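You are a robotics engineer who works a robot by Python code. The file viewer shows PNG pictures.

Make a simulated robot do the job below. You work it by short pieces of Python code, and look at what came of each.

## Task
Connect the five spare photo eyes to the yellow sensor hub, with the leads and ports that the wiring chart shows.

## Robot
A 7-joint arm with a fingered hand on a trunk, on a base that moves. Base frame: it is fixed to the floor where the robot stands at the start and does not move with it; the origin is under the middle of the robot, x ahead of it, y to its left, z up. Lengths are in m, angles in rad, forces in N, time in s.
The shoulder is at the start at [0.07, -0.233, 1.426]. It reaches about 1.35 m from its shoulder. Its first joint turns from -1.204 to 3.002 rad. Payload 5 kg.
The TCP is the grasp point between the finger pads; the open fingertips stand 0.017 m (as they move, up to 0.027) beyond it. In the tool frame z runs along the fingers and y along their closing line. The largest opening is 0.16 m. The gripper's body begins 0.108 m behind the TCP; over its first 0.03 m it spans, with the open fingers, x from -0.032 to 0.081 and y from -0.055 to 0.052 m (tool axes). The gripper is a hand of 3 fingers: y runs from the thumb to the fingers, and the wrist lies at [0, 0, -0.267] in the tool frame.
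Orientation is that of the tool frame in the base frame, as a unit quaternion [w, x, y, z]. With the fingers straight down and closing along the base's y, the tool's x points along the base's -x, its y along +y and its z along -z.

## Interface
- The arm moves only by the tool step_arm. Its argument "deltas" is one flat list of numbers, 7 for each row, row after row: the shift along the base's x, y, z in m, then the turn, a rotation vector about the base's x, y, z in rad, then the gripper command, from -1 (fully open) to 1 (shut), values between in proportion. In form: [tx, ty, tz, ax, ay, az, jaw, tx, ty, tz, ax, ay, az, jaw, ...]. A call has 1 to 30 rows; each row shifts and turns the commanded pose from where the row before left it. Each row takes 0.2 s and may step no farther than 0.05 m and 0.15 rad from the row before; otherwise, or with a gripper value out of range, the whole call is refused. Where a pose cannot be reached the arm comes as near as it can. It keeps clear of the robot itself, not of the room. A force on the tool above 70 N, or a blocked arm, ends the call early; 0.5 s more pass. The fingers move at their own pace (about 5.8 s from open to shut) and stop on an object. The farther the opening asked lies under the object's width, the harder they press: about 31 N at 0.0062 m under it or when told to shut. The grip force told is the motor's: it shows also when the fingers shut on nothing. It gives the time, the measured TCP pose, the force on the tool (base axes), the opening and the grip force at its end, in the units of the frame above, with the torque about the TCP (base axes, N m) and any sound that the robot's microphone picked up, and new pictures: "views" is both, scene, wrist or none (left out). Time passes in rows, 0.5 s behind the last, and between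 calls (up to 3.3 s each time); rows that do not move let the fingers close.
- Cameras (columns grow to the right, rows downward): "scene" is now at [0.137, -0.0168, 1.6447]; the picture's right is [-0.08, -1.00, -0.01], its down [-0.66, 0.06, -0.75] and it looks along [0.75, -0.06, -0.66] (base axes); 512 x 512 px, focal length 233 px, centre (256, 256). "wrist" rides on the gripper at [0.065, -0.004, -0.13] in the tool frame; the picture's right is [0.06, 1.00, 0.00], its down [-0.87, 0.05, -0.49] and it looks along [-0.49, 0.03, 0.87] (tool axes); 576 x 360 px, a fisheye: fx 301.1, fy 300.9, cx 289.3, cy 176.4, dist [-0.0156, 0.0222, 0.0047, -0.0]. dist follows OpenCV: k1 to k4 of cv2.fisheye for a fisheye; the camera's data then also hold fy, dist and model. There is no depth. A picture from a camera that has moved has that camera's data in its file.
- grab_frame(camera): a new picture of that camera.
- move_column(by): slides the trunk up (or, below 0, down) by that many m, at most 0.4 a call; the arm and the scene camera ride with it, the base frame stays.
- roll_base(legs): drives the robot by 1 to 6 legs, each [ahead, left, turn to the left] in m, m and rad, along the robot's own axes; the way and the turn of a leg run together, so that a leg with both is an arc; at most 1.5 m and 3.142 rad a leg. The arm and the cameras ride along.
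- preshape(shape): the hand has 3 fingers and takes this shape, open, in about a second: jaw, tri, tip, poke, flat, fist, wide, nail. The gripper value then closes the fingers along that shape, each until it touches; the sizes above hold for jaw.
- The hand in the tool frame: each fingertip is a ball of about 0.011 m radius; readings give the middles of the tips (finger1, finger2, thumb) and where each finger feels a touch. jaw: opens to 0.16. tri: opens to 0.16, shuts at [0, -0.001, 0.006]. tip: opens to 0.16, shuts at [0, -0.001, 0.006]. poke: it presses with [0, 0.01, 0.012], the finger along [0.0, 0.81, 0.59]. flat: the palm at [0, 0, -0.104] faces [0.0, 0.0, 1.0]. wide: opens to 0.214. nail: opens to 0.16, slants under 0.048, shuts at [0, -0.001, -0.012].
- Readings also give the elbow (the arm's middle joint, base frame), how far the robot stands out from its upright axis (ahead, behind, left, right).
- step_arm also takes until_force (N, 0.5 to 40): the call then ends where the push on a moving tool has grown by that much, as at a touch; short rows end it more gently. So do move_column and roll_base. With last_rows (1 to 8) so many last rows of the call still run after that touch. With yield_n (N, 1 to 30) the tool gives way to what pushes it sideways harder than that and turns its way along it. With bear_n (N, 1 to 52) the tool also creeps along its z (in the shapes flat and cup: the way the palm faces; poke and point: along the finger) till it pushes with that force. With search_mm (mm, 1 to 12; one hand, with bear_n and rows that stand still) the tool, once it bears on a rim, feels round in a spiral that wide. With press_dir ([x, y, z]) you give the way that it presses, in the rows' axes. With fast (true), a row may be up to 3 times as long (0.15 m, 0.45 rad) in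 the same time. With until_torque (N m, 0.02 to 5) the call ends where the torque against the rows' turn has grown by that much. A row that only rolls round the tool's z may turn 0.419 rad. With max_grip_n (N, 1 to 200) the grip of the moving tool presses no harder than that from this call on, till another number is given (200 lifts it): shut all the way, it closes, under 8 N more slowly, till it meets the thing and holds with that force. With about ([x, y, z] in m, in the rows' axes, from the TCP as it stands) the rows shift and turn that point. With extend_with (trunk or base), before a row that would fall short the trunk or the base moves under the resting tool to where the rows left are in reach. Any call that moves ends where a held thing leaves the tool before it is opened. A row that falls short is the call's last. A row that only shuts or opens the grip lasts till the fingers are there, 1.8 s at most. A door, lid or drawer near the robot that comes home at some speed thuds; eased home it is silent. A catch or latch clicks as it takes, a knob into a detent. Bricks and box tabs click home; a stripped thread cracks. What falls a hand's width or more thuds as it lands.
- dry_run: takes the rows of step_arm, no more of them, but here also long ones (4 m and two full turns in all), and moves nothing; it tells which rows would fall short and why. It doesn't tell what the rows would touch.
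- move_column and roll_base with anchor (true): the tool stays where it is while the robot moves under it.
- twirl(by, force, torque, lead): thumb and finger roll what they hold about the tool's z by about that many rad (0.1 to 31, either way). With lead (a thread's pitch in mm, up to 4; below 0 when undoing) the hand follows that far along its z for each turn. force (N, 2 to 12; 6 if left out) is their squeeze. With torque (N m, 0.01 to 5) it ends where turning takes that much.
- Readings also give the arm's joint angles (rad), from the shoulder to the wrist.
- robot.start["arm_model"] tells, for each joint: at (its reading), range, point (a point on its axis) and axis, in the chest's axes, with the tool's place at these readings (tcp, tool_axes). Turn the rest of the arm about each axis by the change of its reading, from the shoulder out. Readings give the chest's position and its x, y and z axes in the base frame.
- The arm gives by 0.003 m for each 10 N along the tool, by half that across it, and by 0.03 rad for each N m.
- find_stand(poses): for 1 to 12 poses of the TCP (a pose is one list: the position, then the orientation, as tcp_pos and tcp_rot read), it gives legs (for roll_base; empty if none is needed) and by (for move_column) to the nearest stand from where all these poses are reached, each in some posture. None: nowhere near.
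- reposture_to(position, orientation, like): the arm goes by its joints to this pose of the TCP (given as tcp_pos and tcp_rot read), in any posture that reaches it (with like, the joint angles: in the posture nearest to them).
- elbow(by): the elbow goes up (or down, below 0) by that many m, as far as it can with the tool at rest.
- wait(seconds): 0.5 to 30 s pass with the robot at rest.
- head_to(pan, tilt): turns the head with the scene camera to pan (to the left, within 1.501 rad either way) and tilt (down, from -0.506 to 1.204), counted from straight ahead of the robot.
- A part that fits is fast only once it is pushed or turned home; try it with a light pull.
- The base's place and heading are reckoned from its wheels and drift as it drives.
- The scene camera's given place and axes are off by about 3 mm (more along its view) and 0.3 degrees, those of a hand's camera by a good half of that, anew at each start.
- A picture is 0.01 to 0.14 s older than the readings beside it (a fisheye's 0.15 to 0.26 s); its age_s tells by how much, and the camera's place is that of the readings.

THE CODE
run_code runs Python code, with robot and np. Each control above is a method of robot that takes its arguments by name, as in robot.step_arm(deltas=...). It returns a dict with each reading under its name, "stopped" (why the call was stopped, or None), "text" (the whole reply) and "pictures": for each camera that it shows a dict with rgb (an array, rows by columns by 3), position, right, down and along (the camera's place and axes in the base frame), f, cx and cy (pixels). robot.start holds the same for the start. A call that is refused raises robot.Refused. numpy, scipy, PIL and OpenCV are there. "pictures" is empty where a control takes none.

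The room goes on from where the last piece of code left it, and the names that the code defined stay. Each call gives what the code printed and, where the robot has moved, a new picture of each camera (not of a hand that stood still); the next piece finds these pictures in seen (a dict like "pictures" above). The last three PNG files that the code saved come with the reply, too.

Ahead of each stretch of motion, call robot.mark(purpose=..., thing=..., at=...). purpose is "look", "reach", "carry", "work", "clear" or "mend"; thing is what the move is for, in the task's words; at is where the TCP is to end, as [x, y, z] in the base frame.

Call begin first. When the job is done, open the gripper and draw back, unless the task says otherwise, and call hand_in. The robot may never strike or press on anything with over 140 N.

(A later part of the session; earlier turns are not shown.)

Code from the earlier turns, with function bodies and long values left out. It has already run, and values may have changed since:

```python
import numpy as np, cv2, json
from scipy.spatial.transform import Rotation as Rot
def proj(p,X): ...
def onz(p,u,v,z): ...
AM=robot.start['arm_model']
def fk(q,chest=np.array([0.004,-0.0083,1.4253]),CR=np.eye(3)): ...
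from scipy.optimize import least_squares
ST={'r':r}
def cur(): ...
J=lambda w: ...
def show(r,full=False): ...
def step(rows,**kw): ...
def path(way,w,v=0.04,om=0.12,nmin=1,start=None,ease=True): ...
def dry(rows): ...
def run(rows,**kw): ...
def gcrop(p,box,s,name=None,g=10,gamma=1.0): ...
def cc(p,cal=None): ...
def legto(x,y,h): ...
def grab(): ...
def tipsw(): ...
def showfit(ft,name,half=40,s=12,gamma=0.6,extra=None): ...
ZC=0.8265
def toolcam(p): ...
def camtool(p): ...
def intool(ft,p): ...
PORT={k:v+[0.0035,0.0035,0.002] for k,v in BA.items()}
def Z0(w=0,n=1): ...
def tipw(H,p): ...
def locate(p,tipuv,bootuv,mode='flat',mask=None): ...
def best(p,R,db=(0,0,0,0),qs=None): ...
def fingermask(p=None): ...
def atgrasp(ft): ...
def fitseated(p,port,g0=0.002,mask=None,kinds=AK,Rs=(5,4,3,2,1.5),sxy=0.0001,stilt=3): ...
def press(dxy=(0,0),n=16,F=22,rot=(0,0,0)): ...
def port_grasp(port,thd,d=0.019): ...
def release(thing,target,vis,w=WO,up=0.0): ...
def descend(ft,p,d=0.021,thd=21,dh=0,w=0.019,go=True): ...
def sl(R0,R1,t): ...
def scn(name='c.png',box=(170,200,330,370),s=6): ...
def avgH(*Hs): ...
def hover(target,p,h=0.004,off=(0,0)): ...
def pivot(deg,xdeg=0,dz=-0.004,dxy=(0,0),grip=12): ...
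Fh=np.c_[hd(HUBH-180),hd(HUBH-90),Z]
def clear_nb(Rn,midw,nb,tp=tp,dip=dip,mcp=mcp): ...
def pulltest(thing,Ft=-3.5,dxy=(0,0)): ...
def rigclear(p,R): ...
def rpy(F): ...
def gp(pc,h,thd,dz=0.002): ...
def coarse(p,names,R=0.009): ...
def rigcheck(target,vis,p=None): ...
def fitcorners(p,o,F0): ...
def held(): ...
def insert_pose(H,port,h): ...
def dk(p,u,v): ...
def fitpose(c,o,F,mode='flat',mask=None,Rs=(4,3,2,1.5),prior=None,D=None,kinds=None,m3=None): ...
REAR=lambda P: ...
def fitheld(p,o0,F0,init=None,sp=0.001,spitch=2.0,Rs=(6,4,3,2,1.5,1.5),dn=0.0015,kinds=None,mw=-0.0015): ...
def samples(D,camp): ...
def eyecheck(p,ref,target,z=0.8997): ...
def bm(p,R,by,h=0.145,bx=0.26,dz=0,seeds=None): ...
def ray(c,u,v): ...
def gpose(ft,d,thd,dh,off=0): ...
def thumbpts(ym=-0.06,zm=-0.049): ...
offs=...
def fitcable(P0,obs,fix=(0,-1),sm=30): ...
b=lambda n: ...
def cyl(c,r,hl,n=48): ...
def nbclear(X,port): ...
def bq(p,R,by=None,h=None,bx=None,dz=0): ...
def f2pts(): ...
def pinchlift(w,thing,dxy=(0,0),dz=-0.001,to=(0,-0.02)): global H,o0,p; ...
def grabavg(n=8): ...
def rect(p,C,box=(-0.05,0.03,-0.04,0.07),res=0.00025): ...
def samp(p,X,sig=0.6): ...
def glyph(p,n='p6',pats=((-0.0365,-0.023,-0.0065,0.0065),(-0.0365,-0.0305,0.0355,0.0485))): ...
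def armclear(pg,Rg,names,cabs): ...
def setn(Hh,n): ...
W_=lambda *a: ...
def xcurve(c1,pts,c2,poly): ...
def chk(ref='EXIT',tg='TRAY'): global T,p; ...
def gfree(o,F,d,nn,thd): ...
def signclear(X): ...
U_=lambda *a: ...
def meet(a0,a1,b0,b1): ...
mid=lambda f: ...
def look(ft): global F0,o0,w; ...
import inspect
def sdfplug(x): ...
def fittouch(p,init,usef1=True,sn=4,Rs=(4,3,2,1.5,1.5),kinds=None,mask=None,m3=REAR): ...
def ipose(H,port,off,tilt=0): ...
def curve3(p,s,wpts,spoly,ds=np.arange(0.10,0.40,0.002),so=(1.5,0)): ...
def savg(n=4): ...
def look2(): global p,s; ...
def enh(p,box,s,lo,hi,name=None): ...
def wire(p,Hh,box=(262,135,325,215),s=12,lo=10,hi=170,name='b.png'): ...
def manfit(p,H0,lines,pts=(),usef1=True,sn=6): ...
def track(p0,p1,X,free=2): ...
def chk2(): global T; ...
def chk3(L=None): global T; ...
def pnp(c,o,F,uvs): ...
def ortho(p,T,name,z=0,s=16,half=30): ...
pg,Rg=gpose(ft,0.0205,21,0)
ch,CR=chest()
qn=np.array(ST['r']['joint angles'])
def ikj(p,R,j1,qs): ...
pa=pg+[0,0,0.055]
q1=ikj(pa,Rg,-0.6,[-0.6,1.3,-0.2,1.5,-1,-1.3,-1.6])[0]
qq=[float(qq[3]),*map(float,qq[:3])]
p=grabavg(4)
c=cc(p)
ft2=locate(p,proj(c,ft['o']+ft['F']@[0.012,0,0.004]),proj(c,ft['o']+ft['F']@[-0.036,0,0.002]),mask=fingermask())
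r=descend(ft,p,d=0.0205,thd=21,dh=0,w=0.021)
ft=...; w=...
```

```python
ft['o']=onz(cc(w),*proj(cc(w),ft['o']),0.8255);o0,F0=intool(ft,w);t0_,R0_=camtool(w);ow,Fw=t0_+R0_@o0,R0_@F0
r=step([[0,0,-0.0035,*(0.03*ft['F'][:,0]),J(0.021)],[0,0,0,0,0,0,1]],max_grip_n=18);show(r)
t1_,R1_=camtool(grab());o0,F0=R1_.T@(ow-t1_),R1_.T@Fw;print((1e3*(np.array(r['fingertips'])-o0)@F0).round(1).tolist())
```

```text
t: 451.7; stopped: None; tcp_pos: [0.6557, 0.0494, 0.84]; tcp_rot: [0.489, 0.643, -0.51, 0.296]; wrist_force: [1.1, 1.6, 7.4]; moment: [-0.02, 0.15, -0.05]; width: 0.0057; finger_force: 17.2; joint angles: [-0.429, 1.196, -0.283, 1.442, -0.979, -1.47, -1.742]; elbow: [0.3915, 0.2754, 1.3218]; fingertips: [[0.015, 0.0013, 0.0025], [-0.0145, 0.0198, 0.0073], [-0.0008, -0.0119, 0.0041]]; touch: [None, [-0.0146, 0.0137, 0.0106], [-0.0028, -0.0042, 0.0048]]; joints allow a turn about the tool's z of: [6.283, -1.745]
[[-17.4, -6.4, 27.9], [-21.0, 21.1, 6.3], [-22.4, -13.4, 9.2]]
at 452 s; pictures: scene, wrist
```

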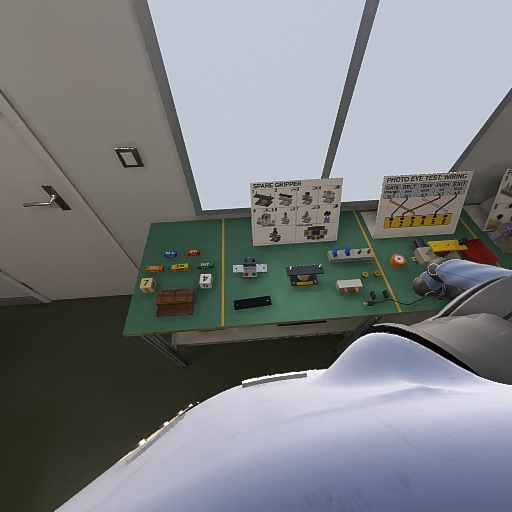

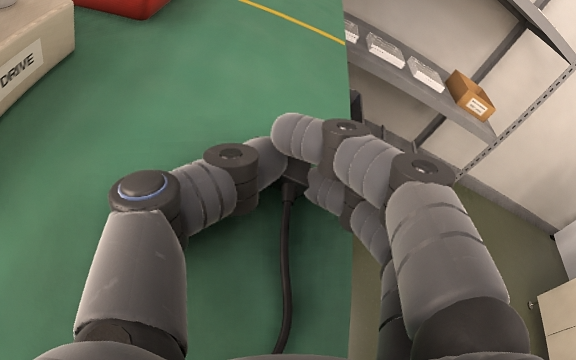

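```python
p_,R_=cur();ab=R_@np.array(ST['r']['fingertips'][1])
r=step([[0,0,0,0,0,0,1],[0,0,-0.0003,*(-0.035*Fw[:,0]),1],[0,0,-0.0003,*(-0.035*Fw[:,0]),1]],about=ab.tolist(),max_grip_n=3);show(r)
t1_,R1_=camtool(grab());o0,F0=R1_.T@(ow-t1_),R1_.T@Fw;print((1e3*(np.array(r['fingertips'])-o0)@F0).round(1).tolist())
r=step([[0,0,0,0,0,0,1]]*2,max_grip_n=200);show(r)
p=grabavg(3);t1_,R1_=camtool(p);o0,F0=R1_.T@(ow-t1_),R1_.T@Fw;print((1e3*(np.array(r['fingertips'])-o0)@F0).round(1).tolist())
gcrop(p,(250,130,340,220),10,'a.png',gamma=0.6);
```

```text
t: 452.8; stopped: None; tcp_pos: [0.6554, 0.0484, 0.8379]; tcp_rot: [0.501, 0.653, -0.495, 0.277]; wrist_force: [1.1, 1.0, 10.7]; moment: [-0.06, -0.07, 0.01]; width: 0.0047; finger_force: 3.2; joint angles: [-0.405, 1.176, -0.274, 1.419, -1.023, -1.484, -1.78]; elbow: [0.3912, 0.2782, 1.3118]; fingertips: [[0.0147, 0.0072, 0.0049], [-0.0145, 0.0198, 0.0073], [0.0, -0.0144, 0.0051]]; touch: [None, [-0.0138, 0.012, 0.0088], [-0.0062, -0.0134, 0.0093]]; joints allow a turn about the tool's z of: [6.283, -1.745]
[[-14.6, -1.9, 25.9], [-20.8, 21.1, 4.7], [-21.4, -16.1, 5.0]]
t: 453.6; stopped: None; tcp_pos: [0.6552, 0.0481, 0.8375]; tcp_rot: [0.502, 0.654, -0.494, 0.277]; wrist_force: [2.5, -0.6, 10.2]; moment: [-0.06, 0.18, 0.01]; width: 0.0047; finger_force: 31.4; joint angles: [-0.403, 1.175, -0.274, 1.417, -1.028, -1.485, -1.784]; elbow: [0.3889, 0.2756, 1.3111]; mean force: [1.91, 0.29, 10.12]; fingertips: [[0.0146, -0.0019, 0.0014], [-0.0145, 0.0198, 0.0073], [0.0, -0.0113, 0.0031]]; touch: [None, [-0.0152, 0.0131, 0.0104], [-0.0018, -0.0046, 0.004]]; joints allow a turn about the tool's z of: [6.283, -1.745]
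[[-20.1, -10.7, 25.7], [-22.0, 20.9, 6.9], [-24.2, -13.6, 9.0]]
at 454 s; pictures: scene, wrist, a.png
```

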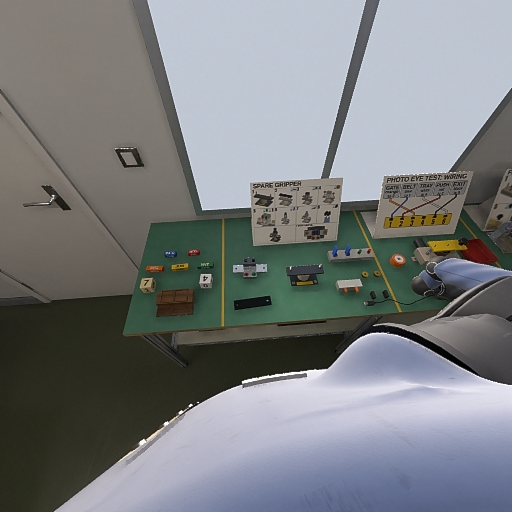

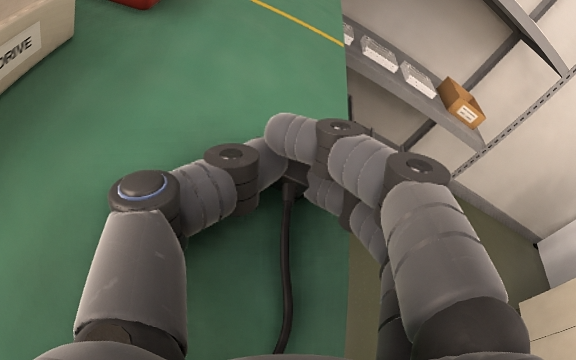

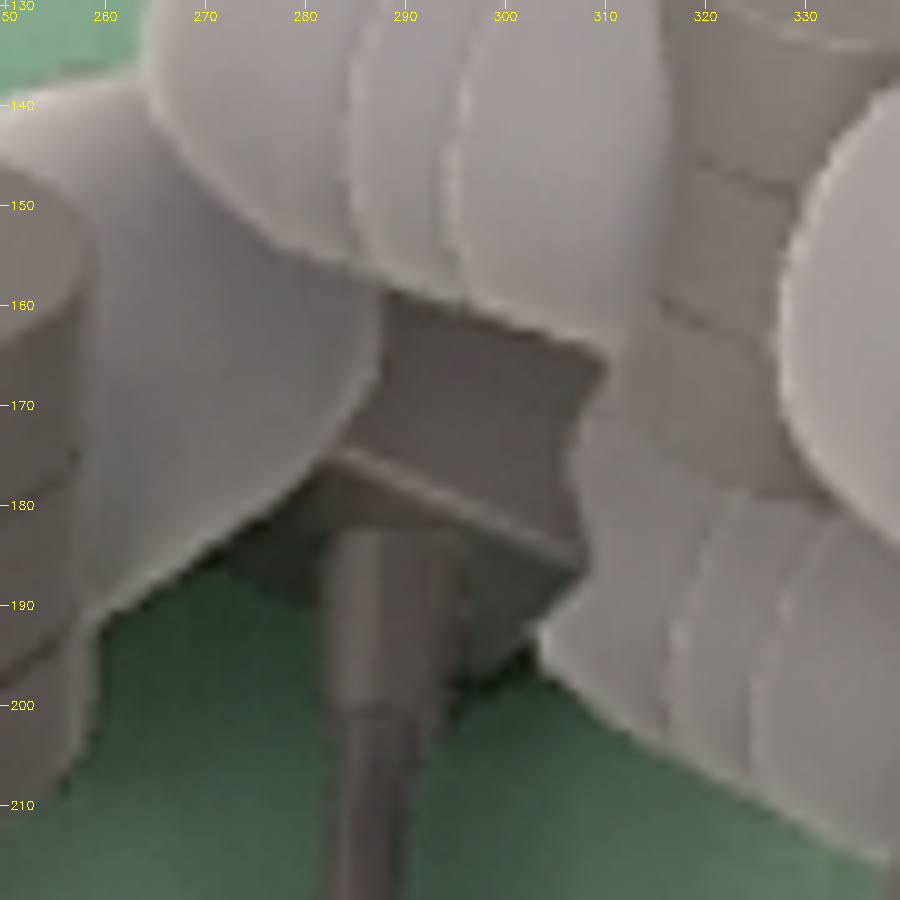

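```python
robot.mark(purpose='carry',thing='black lead, plug for port 5',at=(cur()[0]+[0.008,-0.02,0.04]).tolist())
to=(0.008,-0.02)
r=step([[k*to[0],k*to[1],z,0,0,0,1] for k,z in ((0,0.006),(0.1,0.01),(0.4,0.012),(0.5,0.012),(0,0))]);show(r)
p=grabavg(6);gcrop(p,(250,130,340,220),10,'a.png',gamma=0.6)
i0=pnp(toolcam(p),o0,F0,[(282,174.5),(308,185.8),(270.5,186),(295.5,198),(287,202)])
H=fittouch(p,(o0+F0[:,1]*0.004,F0),usef1=False,sn=8,Rs=(4,3,2,1.5,1.5));showfit(H,'b.png');H1=fitheld(p,o0,F0,init=(H['o'],H['F']),dn=0.001,Rs=(2,1.5))
```

```text
t: 455.5; stopped: None; tcp_pos: [0.6612, 0.0298, 0.875]; tcp_rot: [0.5, 0.654, -0.496, 0.276]; wrist_force: [-0.1, -0.8, 0.4]; moment: [-0.02, -0.01, -0.03]; width: 0.0037; finger_force: 13.8; joint angles: [-0.473, 1.213, -0.166, 1.445, -1.122, -1.457, -1.731]; elbow: [0.3896, 0.2712, 1.3357]; fingertips: [[0.0148, 0.0016, 0.0022], [-0.0147, 0.018, 0.0068], [0.0, -0.0126, 0.0038]]; touch: [None, [-0.0124, 0.0113, 0.0073], [-0.0042, -0.0049, 0.005]]; joints allow a turn about the tool's z of: [6.283, -1.571]
pnp [-0.5  0.   0.1  1.2 -0.6  0.   0.2 -0.5  0.8 -0.8]
rms 0.35 50 prior [-0.1  0.1 -0.6  0.   0. ] theta 20.0 tip [-1.7  4.6 39.4]
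 tips [[-17.8, -12.5, 25.0], [-21.9, 15.2, 5.6], [-22.3, -18.9, 6.0]] touch [[-21.2, 8.2, 4.5], [-22.0, -10.0, 5.3]]
rms 0.33 50 roll,pitch,yaw [-2.7  0.4 -1.1] rear shift [-0.6  4.2  0.8] tip [-0.0021  0.0047  0.0401]
 fingertips in plug frame [[-18.3, -12.8, 25.5], [-22.4, 14.9, 6.2], [-22.8, -19.1, 6.5]]
at 456 s; pictures: scene, wrist, a.png, b.png
```

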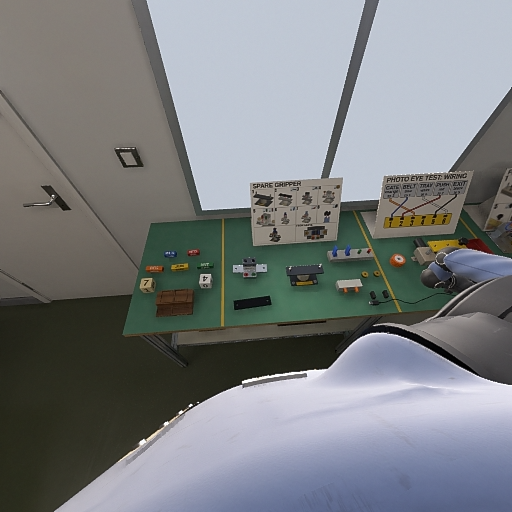

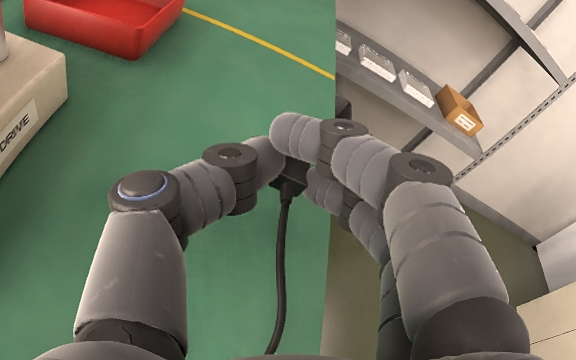

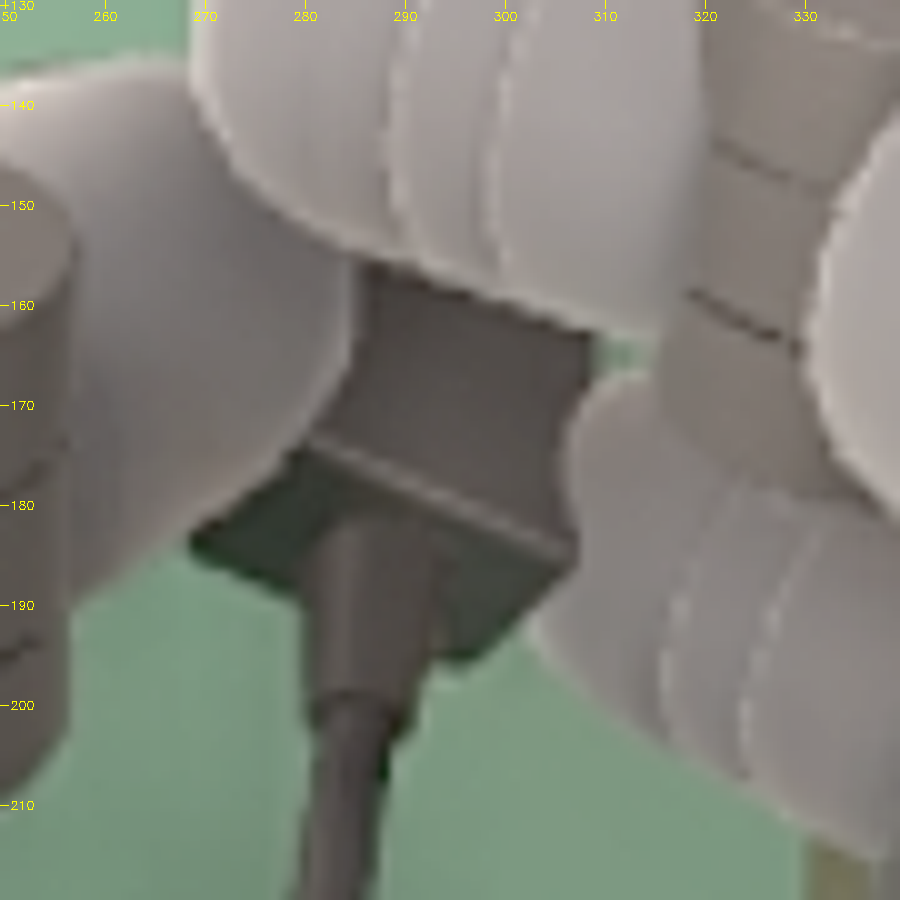

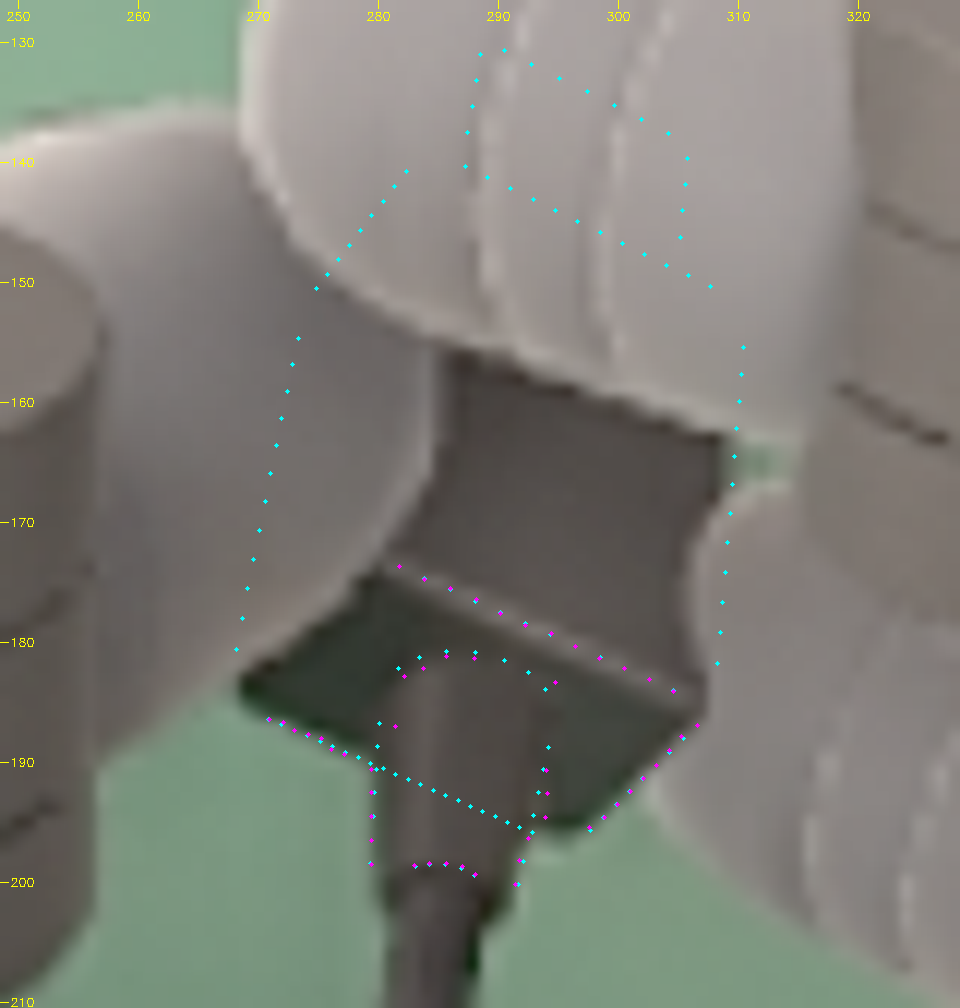

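```python
H=avgH(H,H1)
robot.mark(purpose='carry',thing='black lead, plug for port 5',at=(cur()[0]+[0,-0.68,0]).tolist())
r=robot.head_to(pan=-1.0,tilt=0.75);ST['r']=r
r=robot.roll_base(legs=[legto(0.256,0.355,0.154)]);ST['r']=r;show(r);print(r['robot x, y, heading'])
p=grabavg(4);s=savg();gcrop(s,(110,180,360,500),4,'c.png',g=20,gamma=0.7)
H1=fittouch(p,(H['o'],H['F']),usef1=False,sn=8,Rs=(3,2,1.5,1.5));showfit(H1,'b.png');gcrop(p,(0,0,576,360),2,'a.png',g=50,gamma=0.7);
```

```text
t: 463.0; stopped: None; tcp_pos: [0.6554, -0.6557, 0.8754]; tcp_rot: [0.501, 0.653, -0.498, 0.274]; wrist_force: [0.8, -0.1, -0.4]; moment: [0.03, -0.04, 0.0]; width: 0.0039; finger_force: 13.8; joint angles: [-0.475, 1.211, -0.161, 1.447, -1.126, -1.459, -1.731]; elbow: [0.3838, -0.4159, 1.3349]; fingertips: [[0.0148, 0.0016, 0.0022], [-0.0147, 0.018, 0.0068], [0.0, -0.0143, 0.0051]]; touch: [None, [-0.012, 0.0109, 0.0066], [-0.0033, -0.0045, 0.0051]]
[0.2578, 0.3268, 0.149]
rms 0.31 53 prior [0.  0.4 0.2 0.  0. ] theta 21.5 tip [ 0.5  5.  36.5]
 tips [[-15.3, -11.1, 22.9], [-19.4, 16.7, 3.7], [-19.6, -18.8, 2.8]] touch [[-19.5, 9.2, 3.0], [-19.6, -8.6, 4.2]]
at 463 s; pictures: scene, wrist, c.png, b.png, a.png
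```

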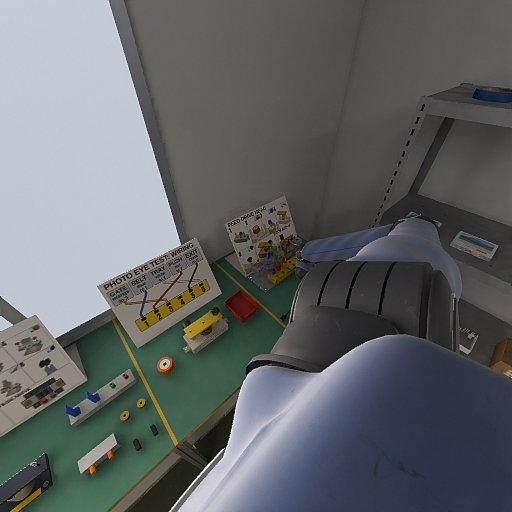

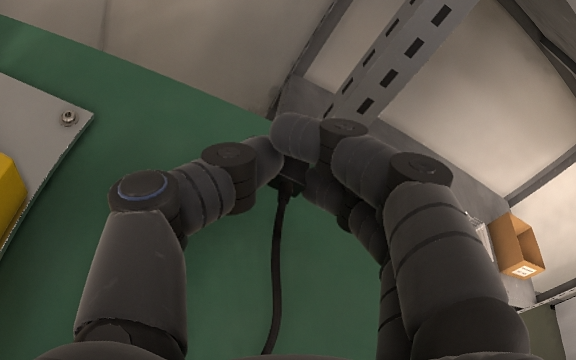

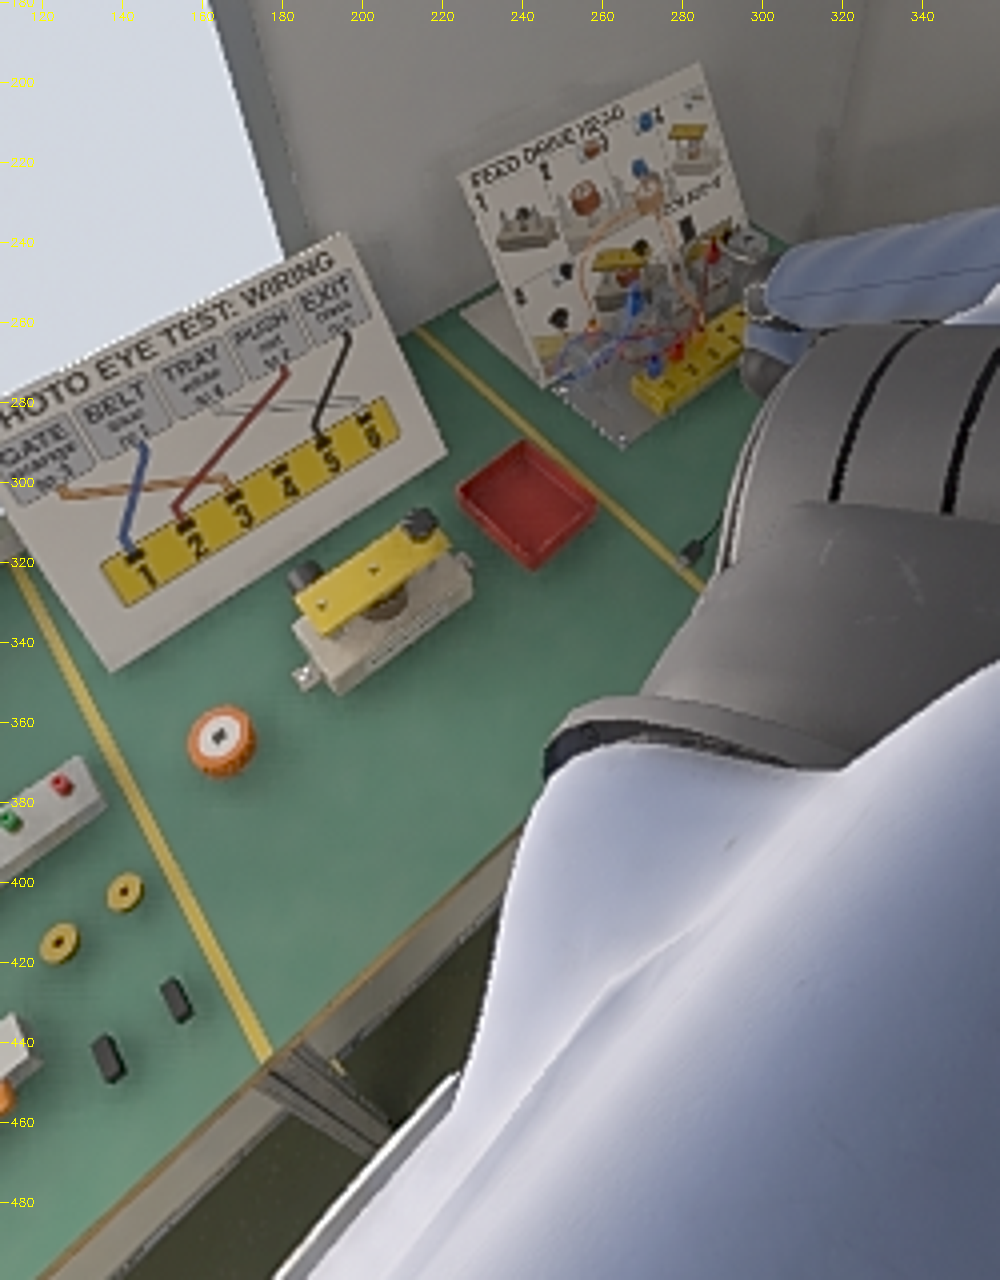

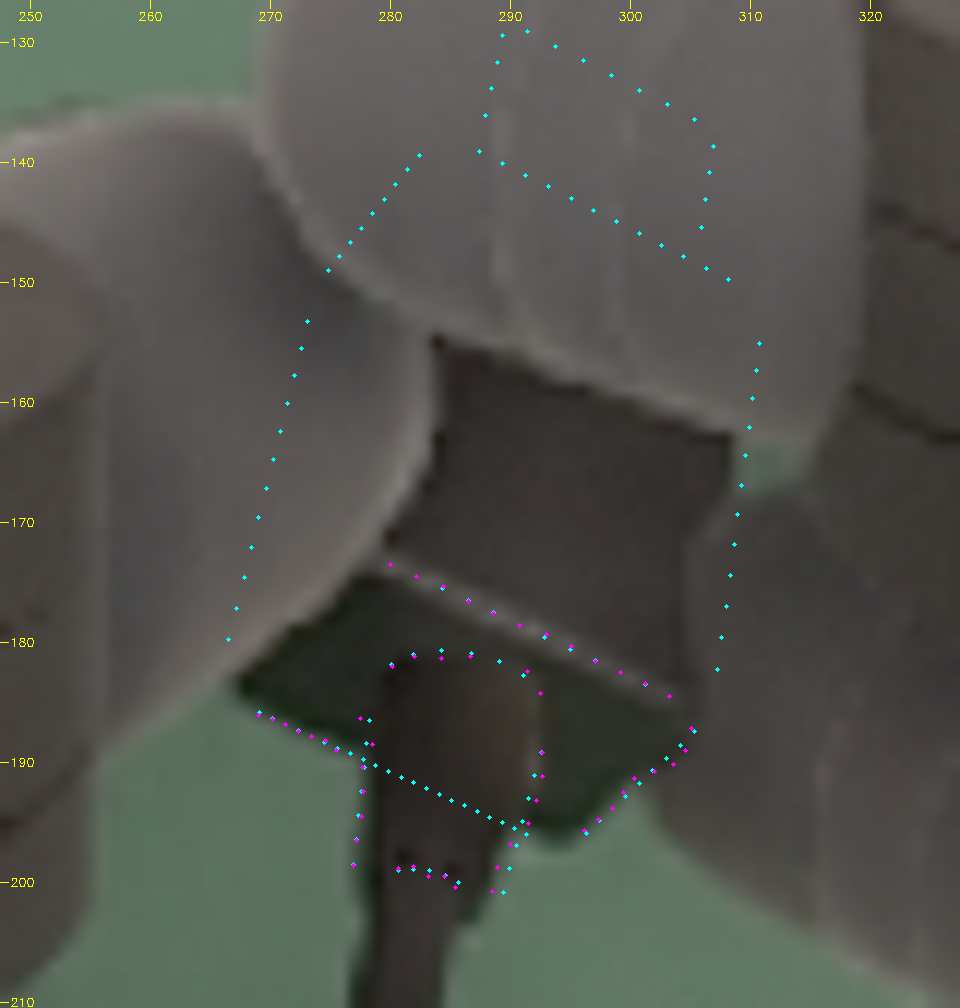

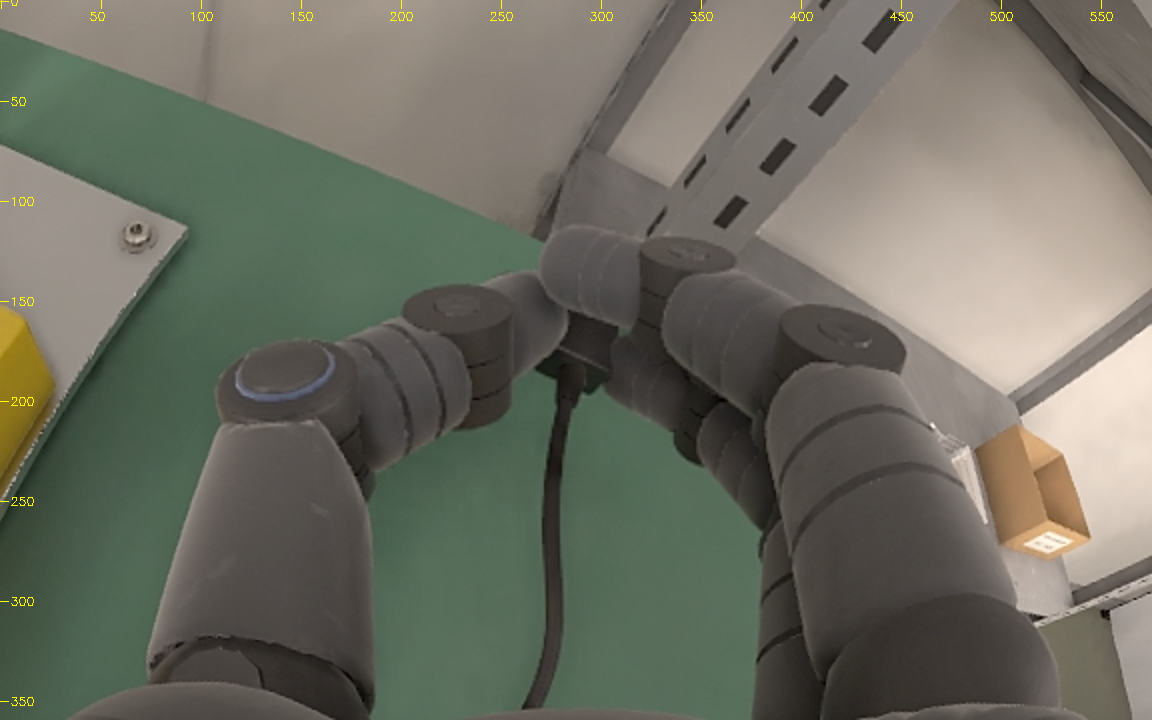

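```python
H=avgH(H,H1);Hs_=[H,H1]
X=onz(cc(p),68,118.5,PORT['scr'][2]);dS=X-PORT['scr'];print(dS,'2nd plug',onz(s,280.5-offs[0],319-offs[1],ZC),onz(s,286-offs[0],313.5-offs[1],ZC))
for k in PORT: PORT[k]=PORT[k]+dS
x0,y0,h0=ST['r']['robot x, y, heading']
p0,R0=camtool(p);pi_,Ri=insert_pose(H,PORT['p5'],0.034)
way=[(np.array([0.67,-0.675,0.905]),sl(R0,Ri,0.3)),(np.array([0.70,-0.645,0.93]),sl(R0,Ri,0.7)),(pi_+[-0.06,-0.005,0.004],sl(R0,Ri,0.97)),(pi_+[-0.008,0.002,0],Ri)]
rows=path(way,0,v=0.018,om=0.09);t=dry(rows);print(len(rows),t,pi_,best(pi_,Ri))
qs=None
for a,B in way:
    b_=best(a,B,qs=qs);qs=b_[0];print(b_)
```

```text
[ 0.0005 -0.0003  0.    ] 2nd plug [ 0.665  -0.2222  0.8265] [ 0.6634 -0.2614  0.8265]
26 every row is in reach
fingertips at the last pose, as now bent (base frame): [[0.799, -0.572, 0.92], [0.821, -0.546, 0.924], [0.818, -0.581, 0.923]] [ 0.819  -0.569   0.9257] (array([-0.7 ,  1.08,  0.72,  1.36, -1.12, -0.17, -0.84]), 0.0, 0.35, array([ 0.3 , -0.41,  1.33]))
(array([ 0.24,  1.56, -1.08,  1.44, -1.08, -0.65, -1.14]), 0.0, 0.39, array([ 0.47, -0.44,  1.5 ]))
(array([ 0.1 ,  1.78, -1.11,  1.48, -0.59,  0.05, -0.67]), 0.0, 0.79, array([ 0.46, -0.44,  1.62]))
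(array([ 0.07,  1.82, -1.22,  1.54, -0.1 ,  0.23, -0.19]), 0.0, 0.75, array([ 0.45, -0.44,  1.64]))
(array([ 0.1 ,  1.77, -1.15,  1.49, -0.16,  0.24, -0.17]), 0.0, 0.8, array([ 0.45, -0.44,  1.61]))
at 463 s; pictures: scene, wrist
```

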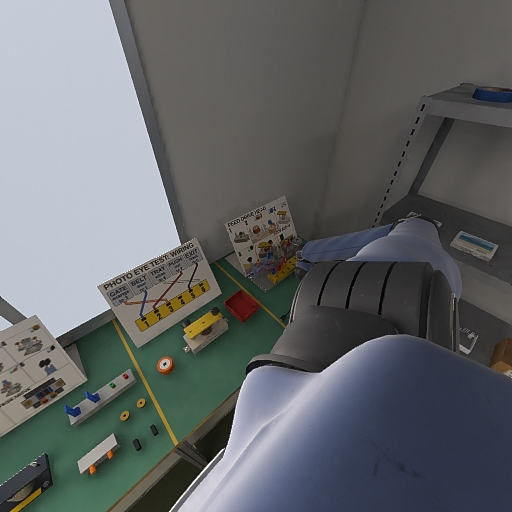

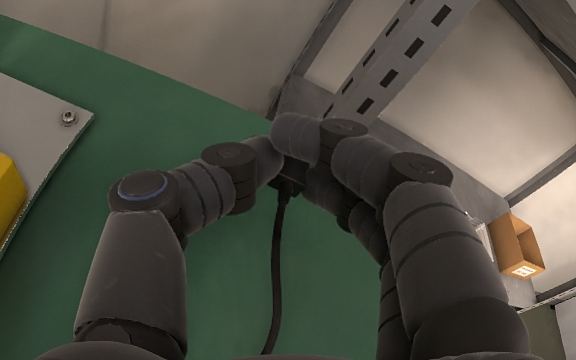

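```python
robot.mark(purpose='carry',thing='black lead, plug for port 5',at=pi_.tolist())
r=run(np.r_[rows,Z0()]);show(r)
p=grabavg(4);s=savg();gcrop(s,(220,200,340,340),7,'c.png',g=20,gamma=0.7)
H1=fittouch(p,(H['o'],H['F']),usef1=False,sn=8,Rs=(3,2,1.5,1.5));showfit(H1,'b.png');gcrop(p,(0,0,576,360),2,'a.png',g=50,gamma=0.7);
```

```text
t: 468.5; stopped: None; tcp_pos: [0.8123, -0.5675, 0.9278]; tcp_rot: [0.175, -0.171, 0.969, -0.018]; wrist_force: [0.3, -0.5, -0.4]; moment: [-0.03, 0.0, 0.01]; width: 0.0047; finger_force: 14.0; joint angles: [-0.63, 1.005, 0.775, 1.386, -1.213, -0.271, -0.881]; elbow: [0.2966, -0.3919, 1.29]; fingertips: [[0.0148, 0.0016, 0.0022], [-0.0161, 0.0165, 0.0061], [0.0, -0.0143, 0.0051]]; touch: [None, [-0.0117, 0.0101, 0.0049], [-0.0042, -0.0067, 0.0049]]; joints allow a turn about the tool's z of: [4.014, -2.269]
rms 0.4 54 prior [-0.1 -0.2 -0.5  0.   0. ] theta 19.4 tip [-1.2  3.8 38.2]
 tips [[-17.0, -11.8, 23.9], [-21.7, 16.1, 4.0], [-20.6, -18.7, 3.4]] touch [[-22.1, 8.3, 5.1], [-21.3, -10.0, 3.5]]
at 469 s; pictures: scene, wrist, c.png, b.png, a.png
```

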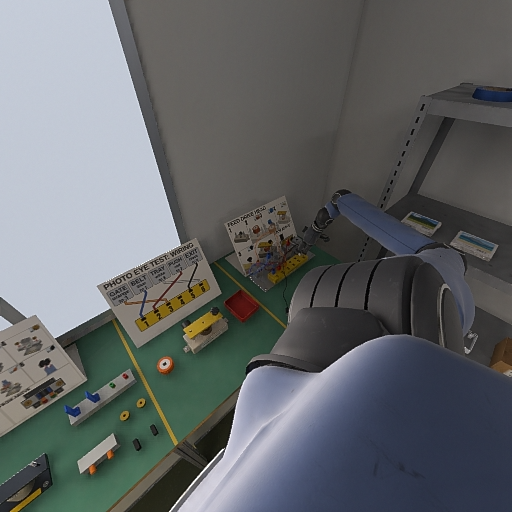

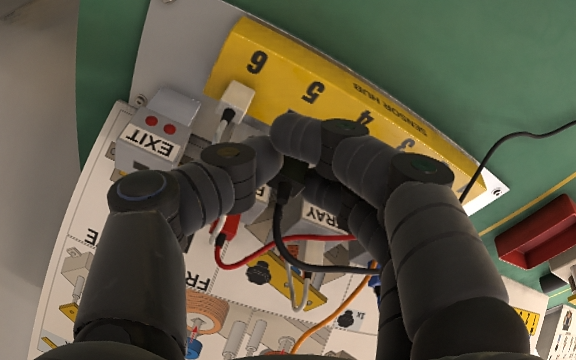

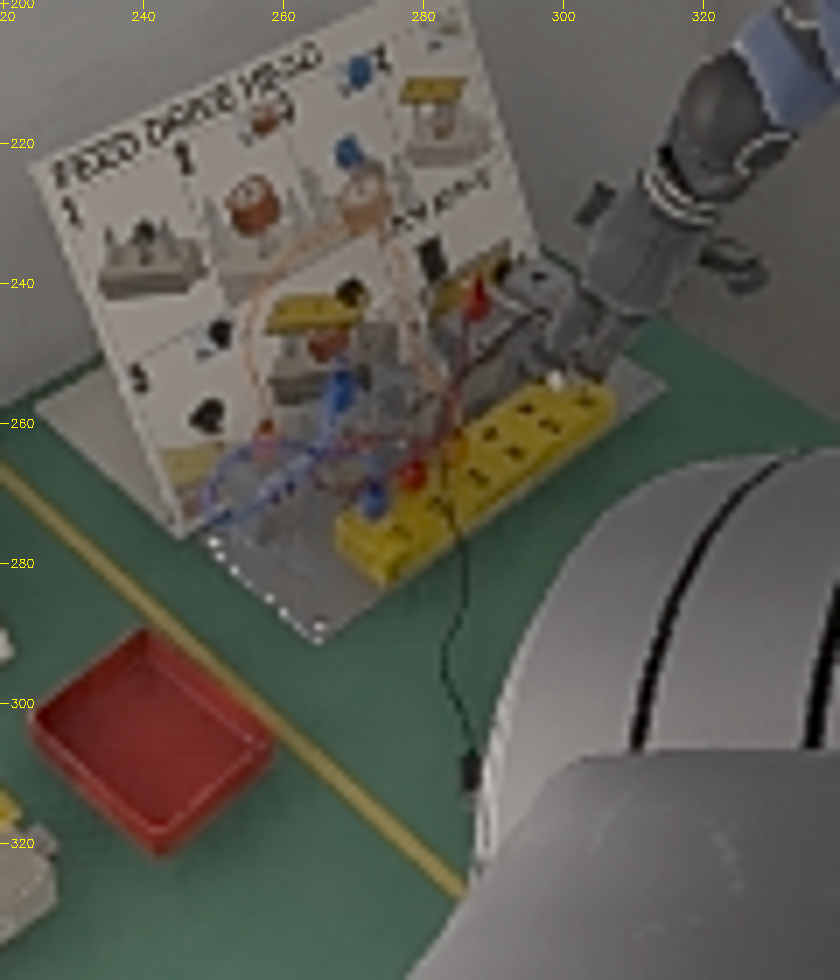

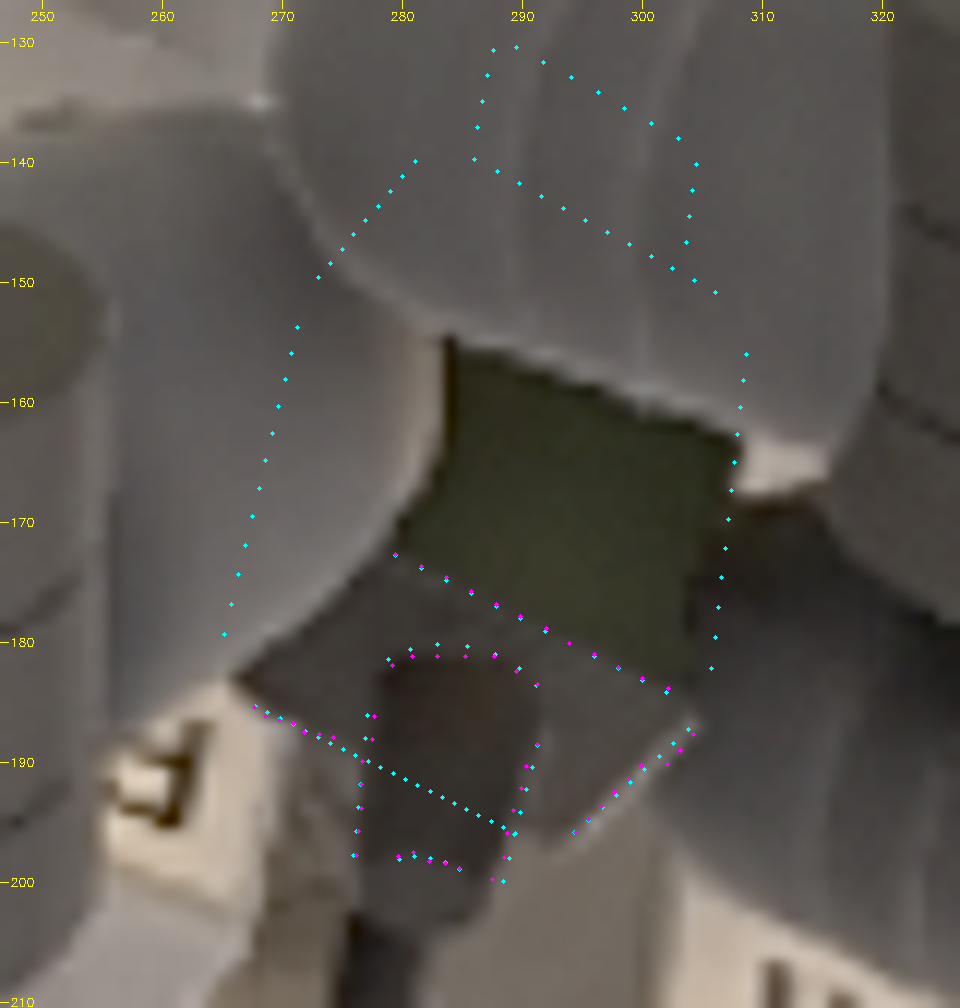

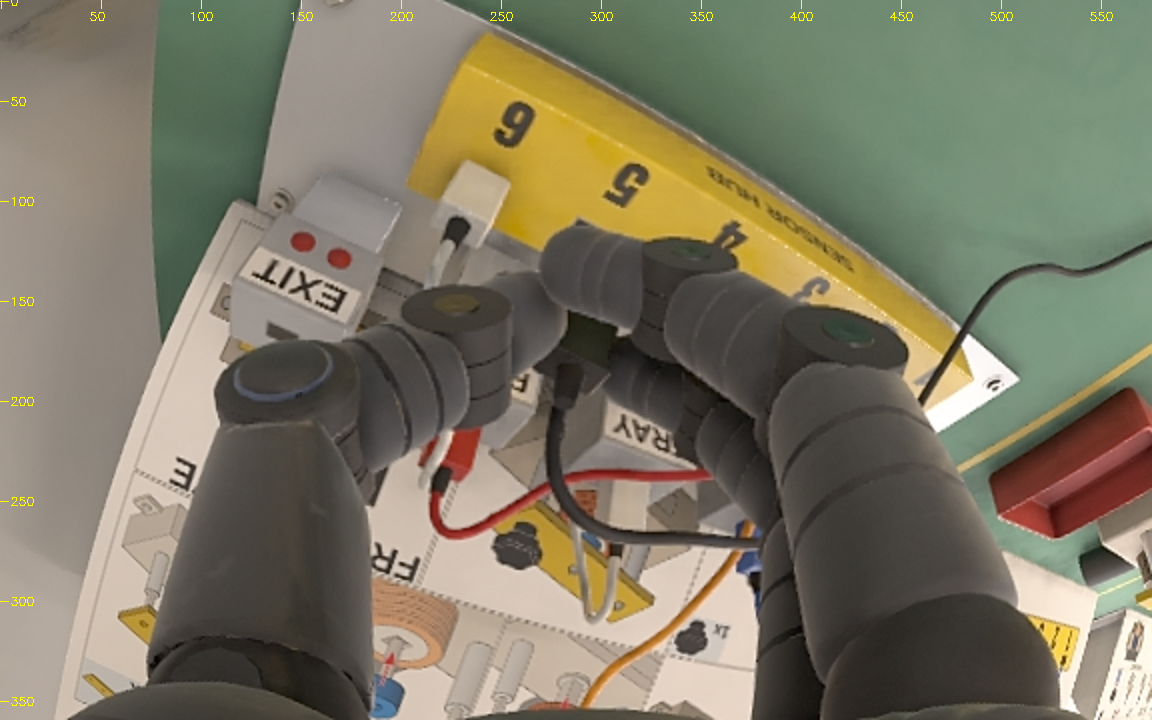

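```python
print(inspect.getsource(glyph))
T6=glyph(p);T5=T6+PORT['p5']-PORT['p6'];print(T5-PORT['p5'])
gcrop(p,(270,95,330,135),16,'a.png',g=5);gcrop(p,(280,200,360,290),10,'b.png',gamma=0.7)
print((1e3*(onz(cc(p),288.7,108.7,0.8562)-T5)@Fh).round(1))
f=fitseated(p,T6,0,mask=fingermask(),Rs=(3,2,1.5))
for h in (H,H1): t_,F_=tipw(h,p);print((1e3*(t_-T5)@Fh).round(1),(Fh.T@F_).round(2).tolist())
```

```text
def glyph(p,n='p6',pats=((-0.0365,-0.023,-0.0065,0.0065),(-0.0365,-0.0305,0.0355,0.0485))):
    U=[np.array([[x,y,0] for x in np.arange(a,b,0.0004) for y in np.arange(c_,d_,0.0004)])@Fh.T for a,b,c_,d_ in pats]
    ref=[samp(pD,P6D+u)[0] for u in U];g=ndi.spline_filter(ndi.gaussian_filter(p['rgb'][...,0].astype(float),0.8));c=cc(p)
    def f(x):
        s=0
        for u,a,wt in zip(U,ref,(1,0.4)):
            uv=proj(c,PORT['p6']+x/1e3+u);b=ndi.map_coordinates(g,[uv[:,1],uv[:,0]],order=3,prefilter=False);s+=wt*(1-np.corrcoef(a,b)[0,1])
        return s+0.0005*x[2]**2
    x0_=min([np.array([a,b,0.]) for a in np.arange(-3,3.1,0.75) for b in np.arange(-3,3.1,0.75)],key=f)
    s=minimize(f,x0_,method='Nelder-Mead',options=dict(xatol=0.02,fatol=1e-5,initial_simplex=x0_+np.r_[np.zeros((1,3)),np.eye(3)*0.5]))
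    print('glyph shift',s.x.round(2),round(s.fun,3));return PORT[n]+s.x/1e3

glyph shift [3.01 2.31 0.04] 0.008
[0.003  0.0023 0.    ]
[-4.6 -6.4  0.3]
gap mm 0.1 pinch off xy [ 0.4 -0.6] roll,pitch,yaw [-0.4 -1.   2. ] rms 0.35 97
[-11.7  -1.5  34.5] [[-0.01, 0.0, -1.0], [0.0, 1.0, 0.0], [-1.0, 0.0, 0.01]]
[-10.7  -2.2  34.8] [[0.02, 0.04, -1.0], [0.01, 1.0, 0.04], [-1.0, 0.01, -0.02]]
at 469 s; pictures: a.png, b.png
```

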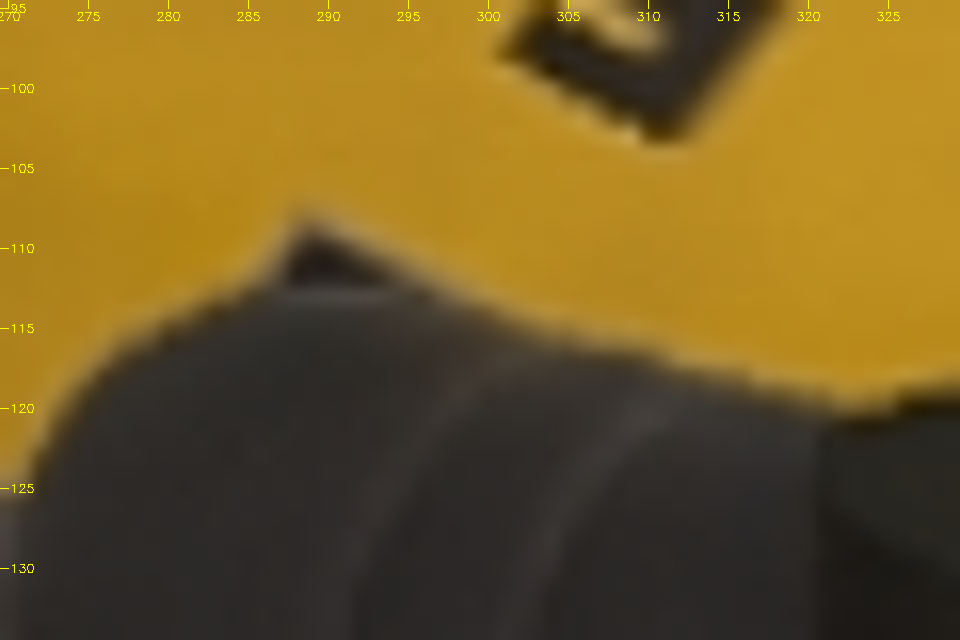

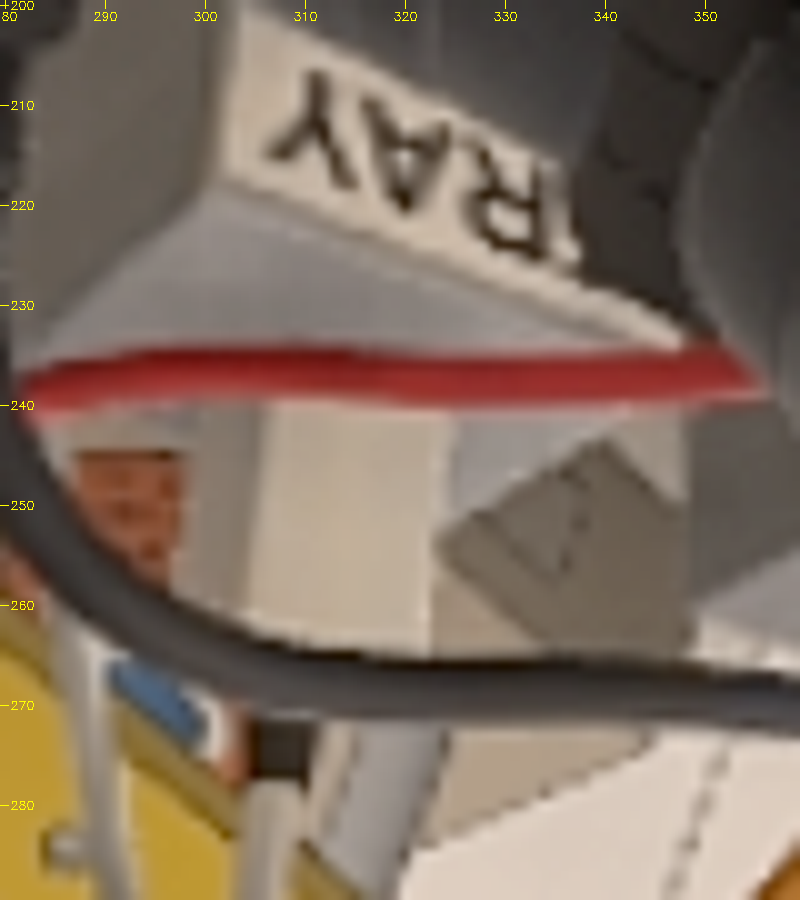

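```python
dS=T5-PORT['p5']
for k in PORT: PORT[k]=PORT[k]+dS
H=avgH(H,H1,H1);pE0=p
robot.mark(purpose='carry',thing='black lead, plug for port 5',at=insert_pose(H,PORT['p5'],0.004)[0].tolist())
hover('p5',p)
def chk5(fit=True):
    global p,T5,H1
    p=grabavg(4);T5=glyph(p,'p5');gcrop(p,(160,20,440,300),4,'a.png',g=20,gamma=0.7)
    H1=fittouch(p,(H['o'],H['F']),usef1=False,sn=8,Rs=(3,2,1.5,1.5));showfit(H1,'b.png')
    for h in (H,H1): t_,F_=tipw(h,p);print('tip',(1e3*(t_-T5)@Fh).round(1),(Fh.T@F_).round(2).tolist())
    print('fingers',(1e3*(tipsw()-T5)@Fh).round(1).tolist())
chk5()
```

```text
t: 470.5; stopped: None; tcp_pos: [0.8221, -0.5681, 0.8957]; tcp_rot: [0.174, -0.182, 0.967, -0.02]; wrist_force: [-0.1, 0.4, 0.7]; moment: [-0.02, -0.01, 0.01]; width: 0.0043; finger_force: 13.6; joint angles: [-0.585, 1.012, 0.688, 1.333, -1.157, -0.262, -0.932]; elbow: [0.3086, -0.3904, 1.2864]; fingertips: [[0.0148, 0.0016, 0.0022], [-0.0152, 0.0192, 0.0078], [-0.0006, -0.0124, 0.0039]]; touch: [None, [-0.0119, 0.0122, 0.0073], [-0.0035, -0.0041, 0.0049]]; joints allow a turn about the tool's z of: [4.189, -2.269]
glyph shift [-4.5  -1.76 -0.23] 0.012
rms 0.45 42 prior [ 0.3 -0.   0.6  0.   0. ] theta 22.1 tip [ 0.8  6.2 36.2]
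 tips [[-15.3, -10.4, 22.9], [-18.1, 17.9, 2.1], [-21.0, -17.0, 3.9]] touch [[-18.4, 10.2, 2.4], [-20.0, -8.2, 4.3]]
tip [4.  0.8 3.9] [[0.01, 0.01, -1.0], [-0.0, 1.0, 0.01], [-1.0, -0.0, -0.01]]
tip [0.8 1.7 4.9] [[-0.04, -0.07, -1.0], [0.02, 1.0, -0.07], [-1.0, 0.03, 0.03]]
fingers [[-19.6, -11.3, 32.9], [-0.6, 18.2, 35.8], [0.0, -16.7, 37.8]]
at 471 s; pictures: scene, wrist, a.png, b.png
```

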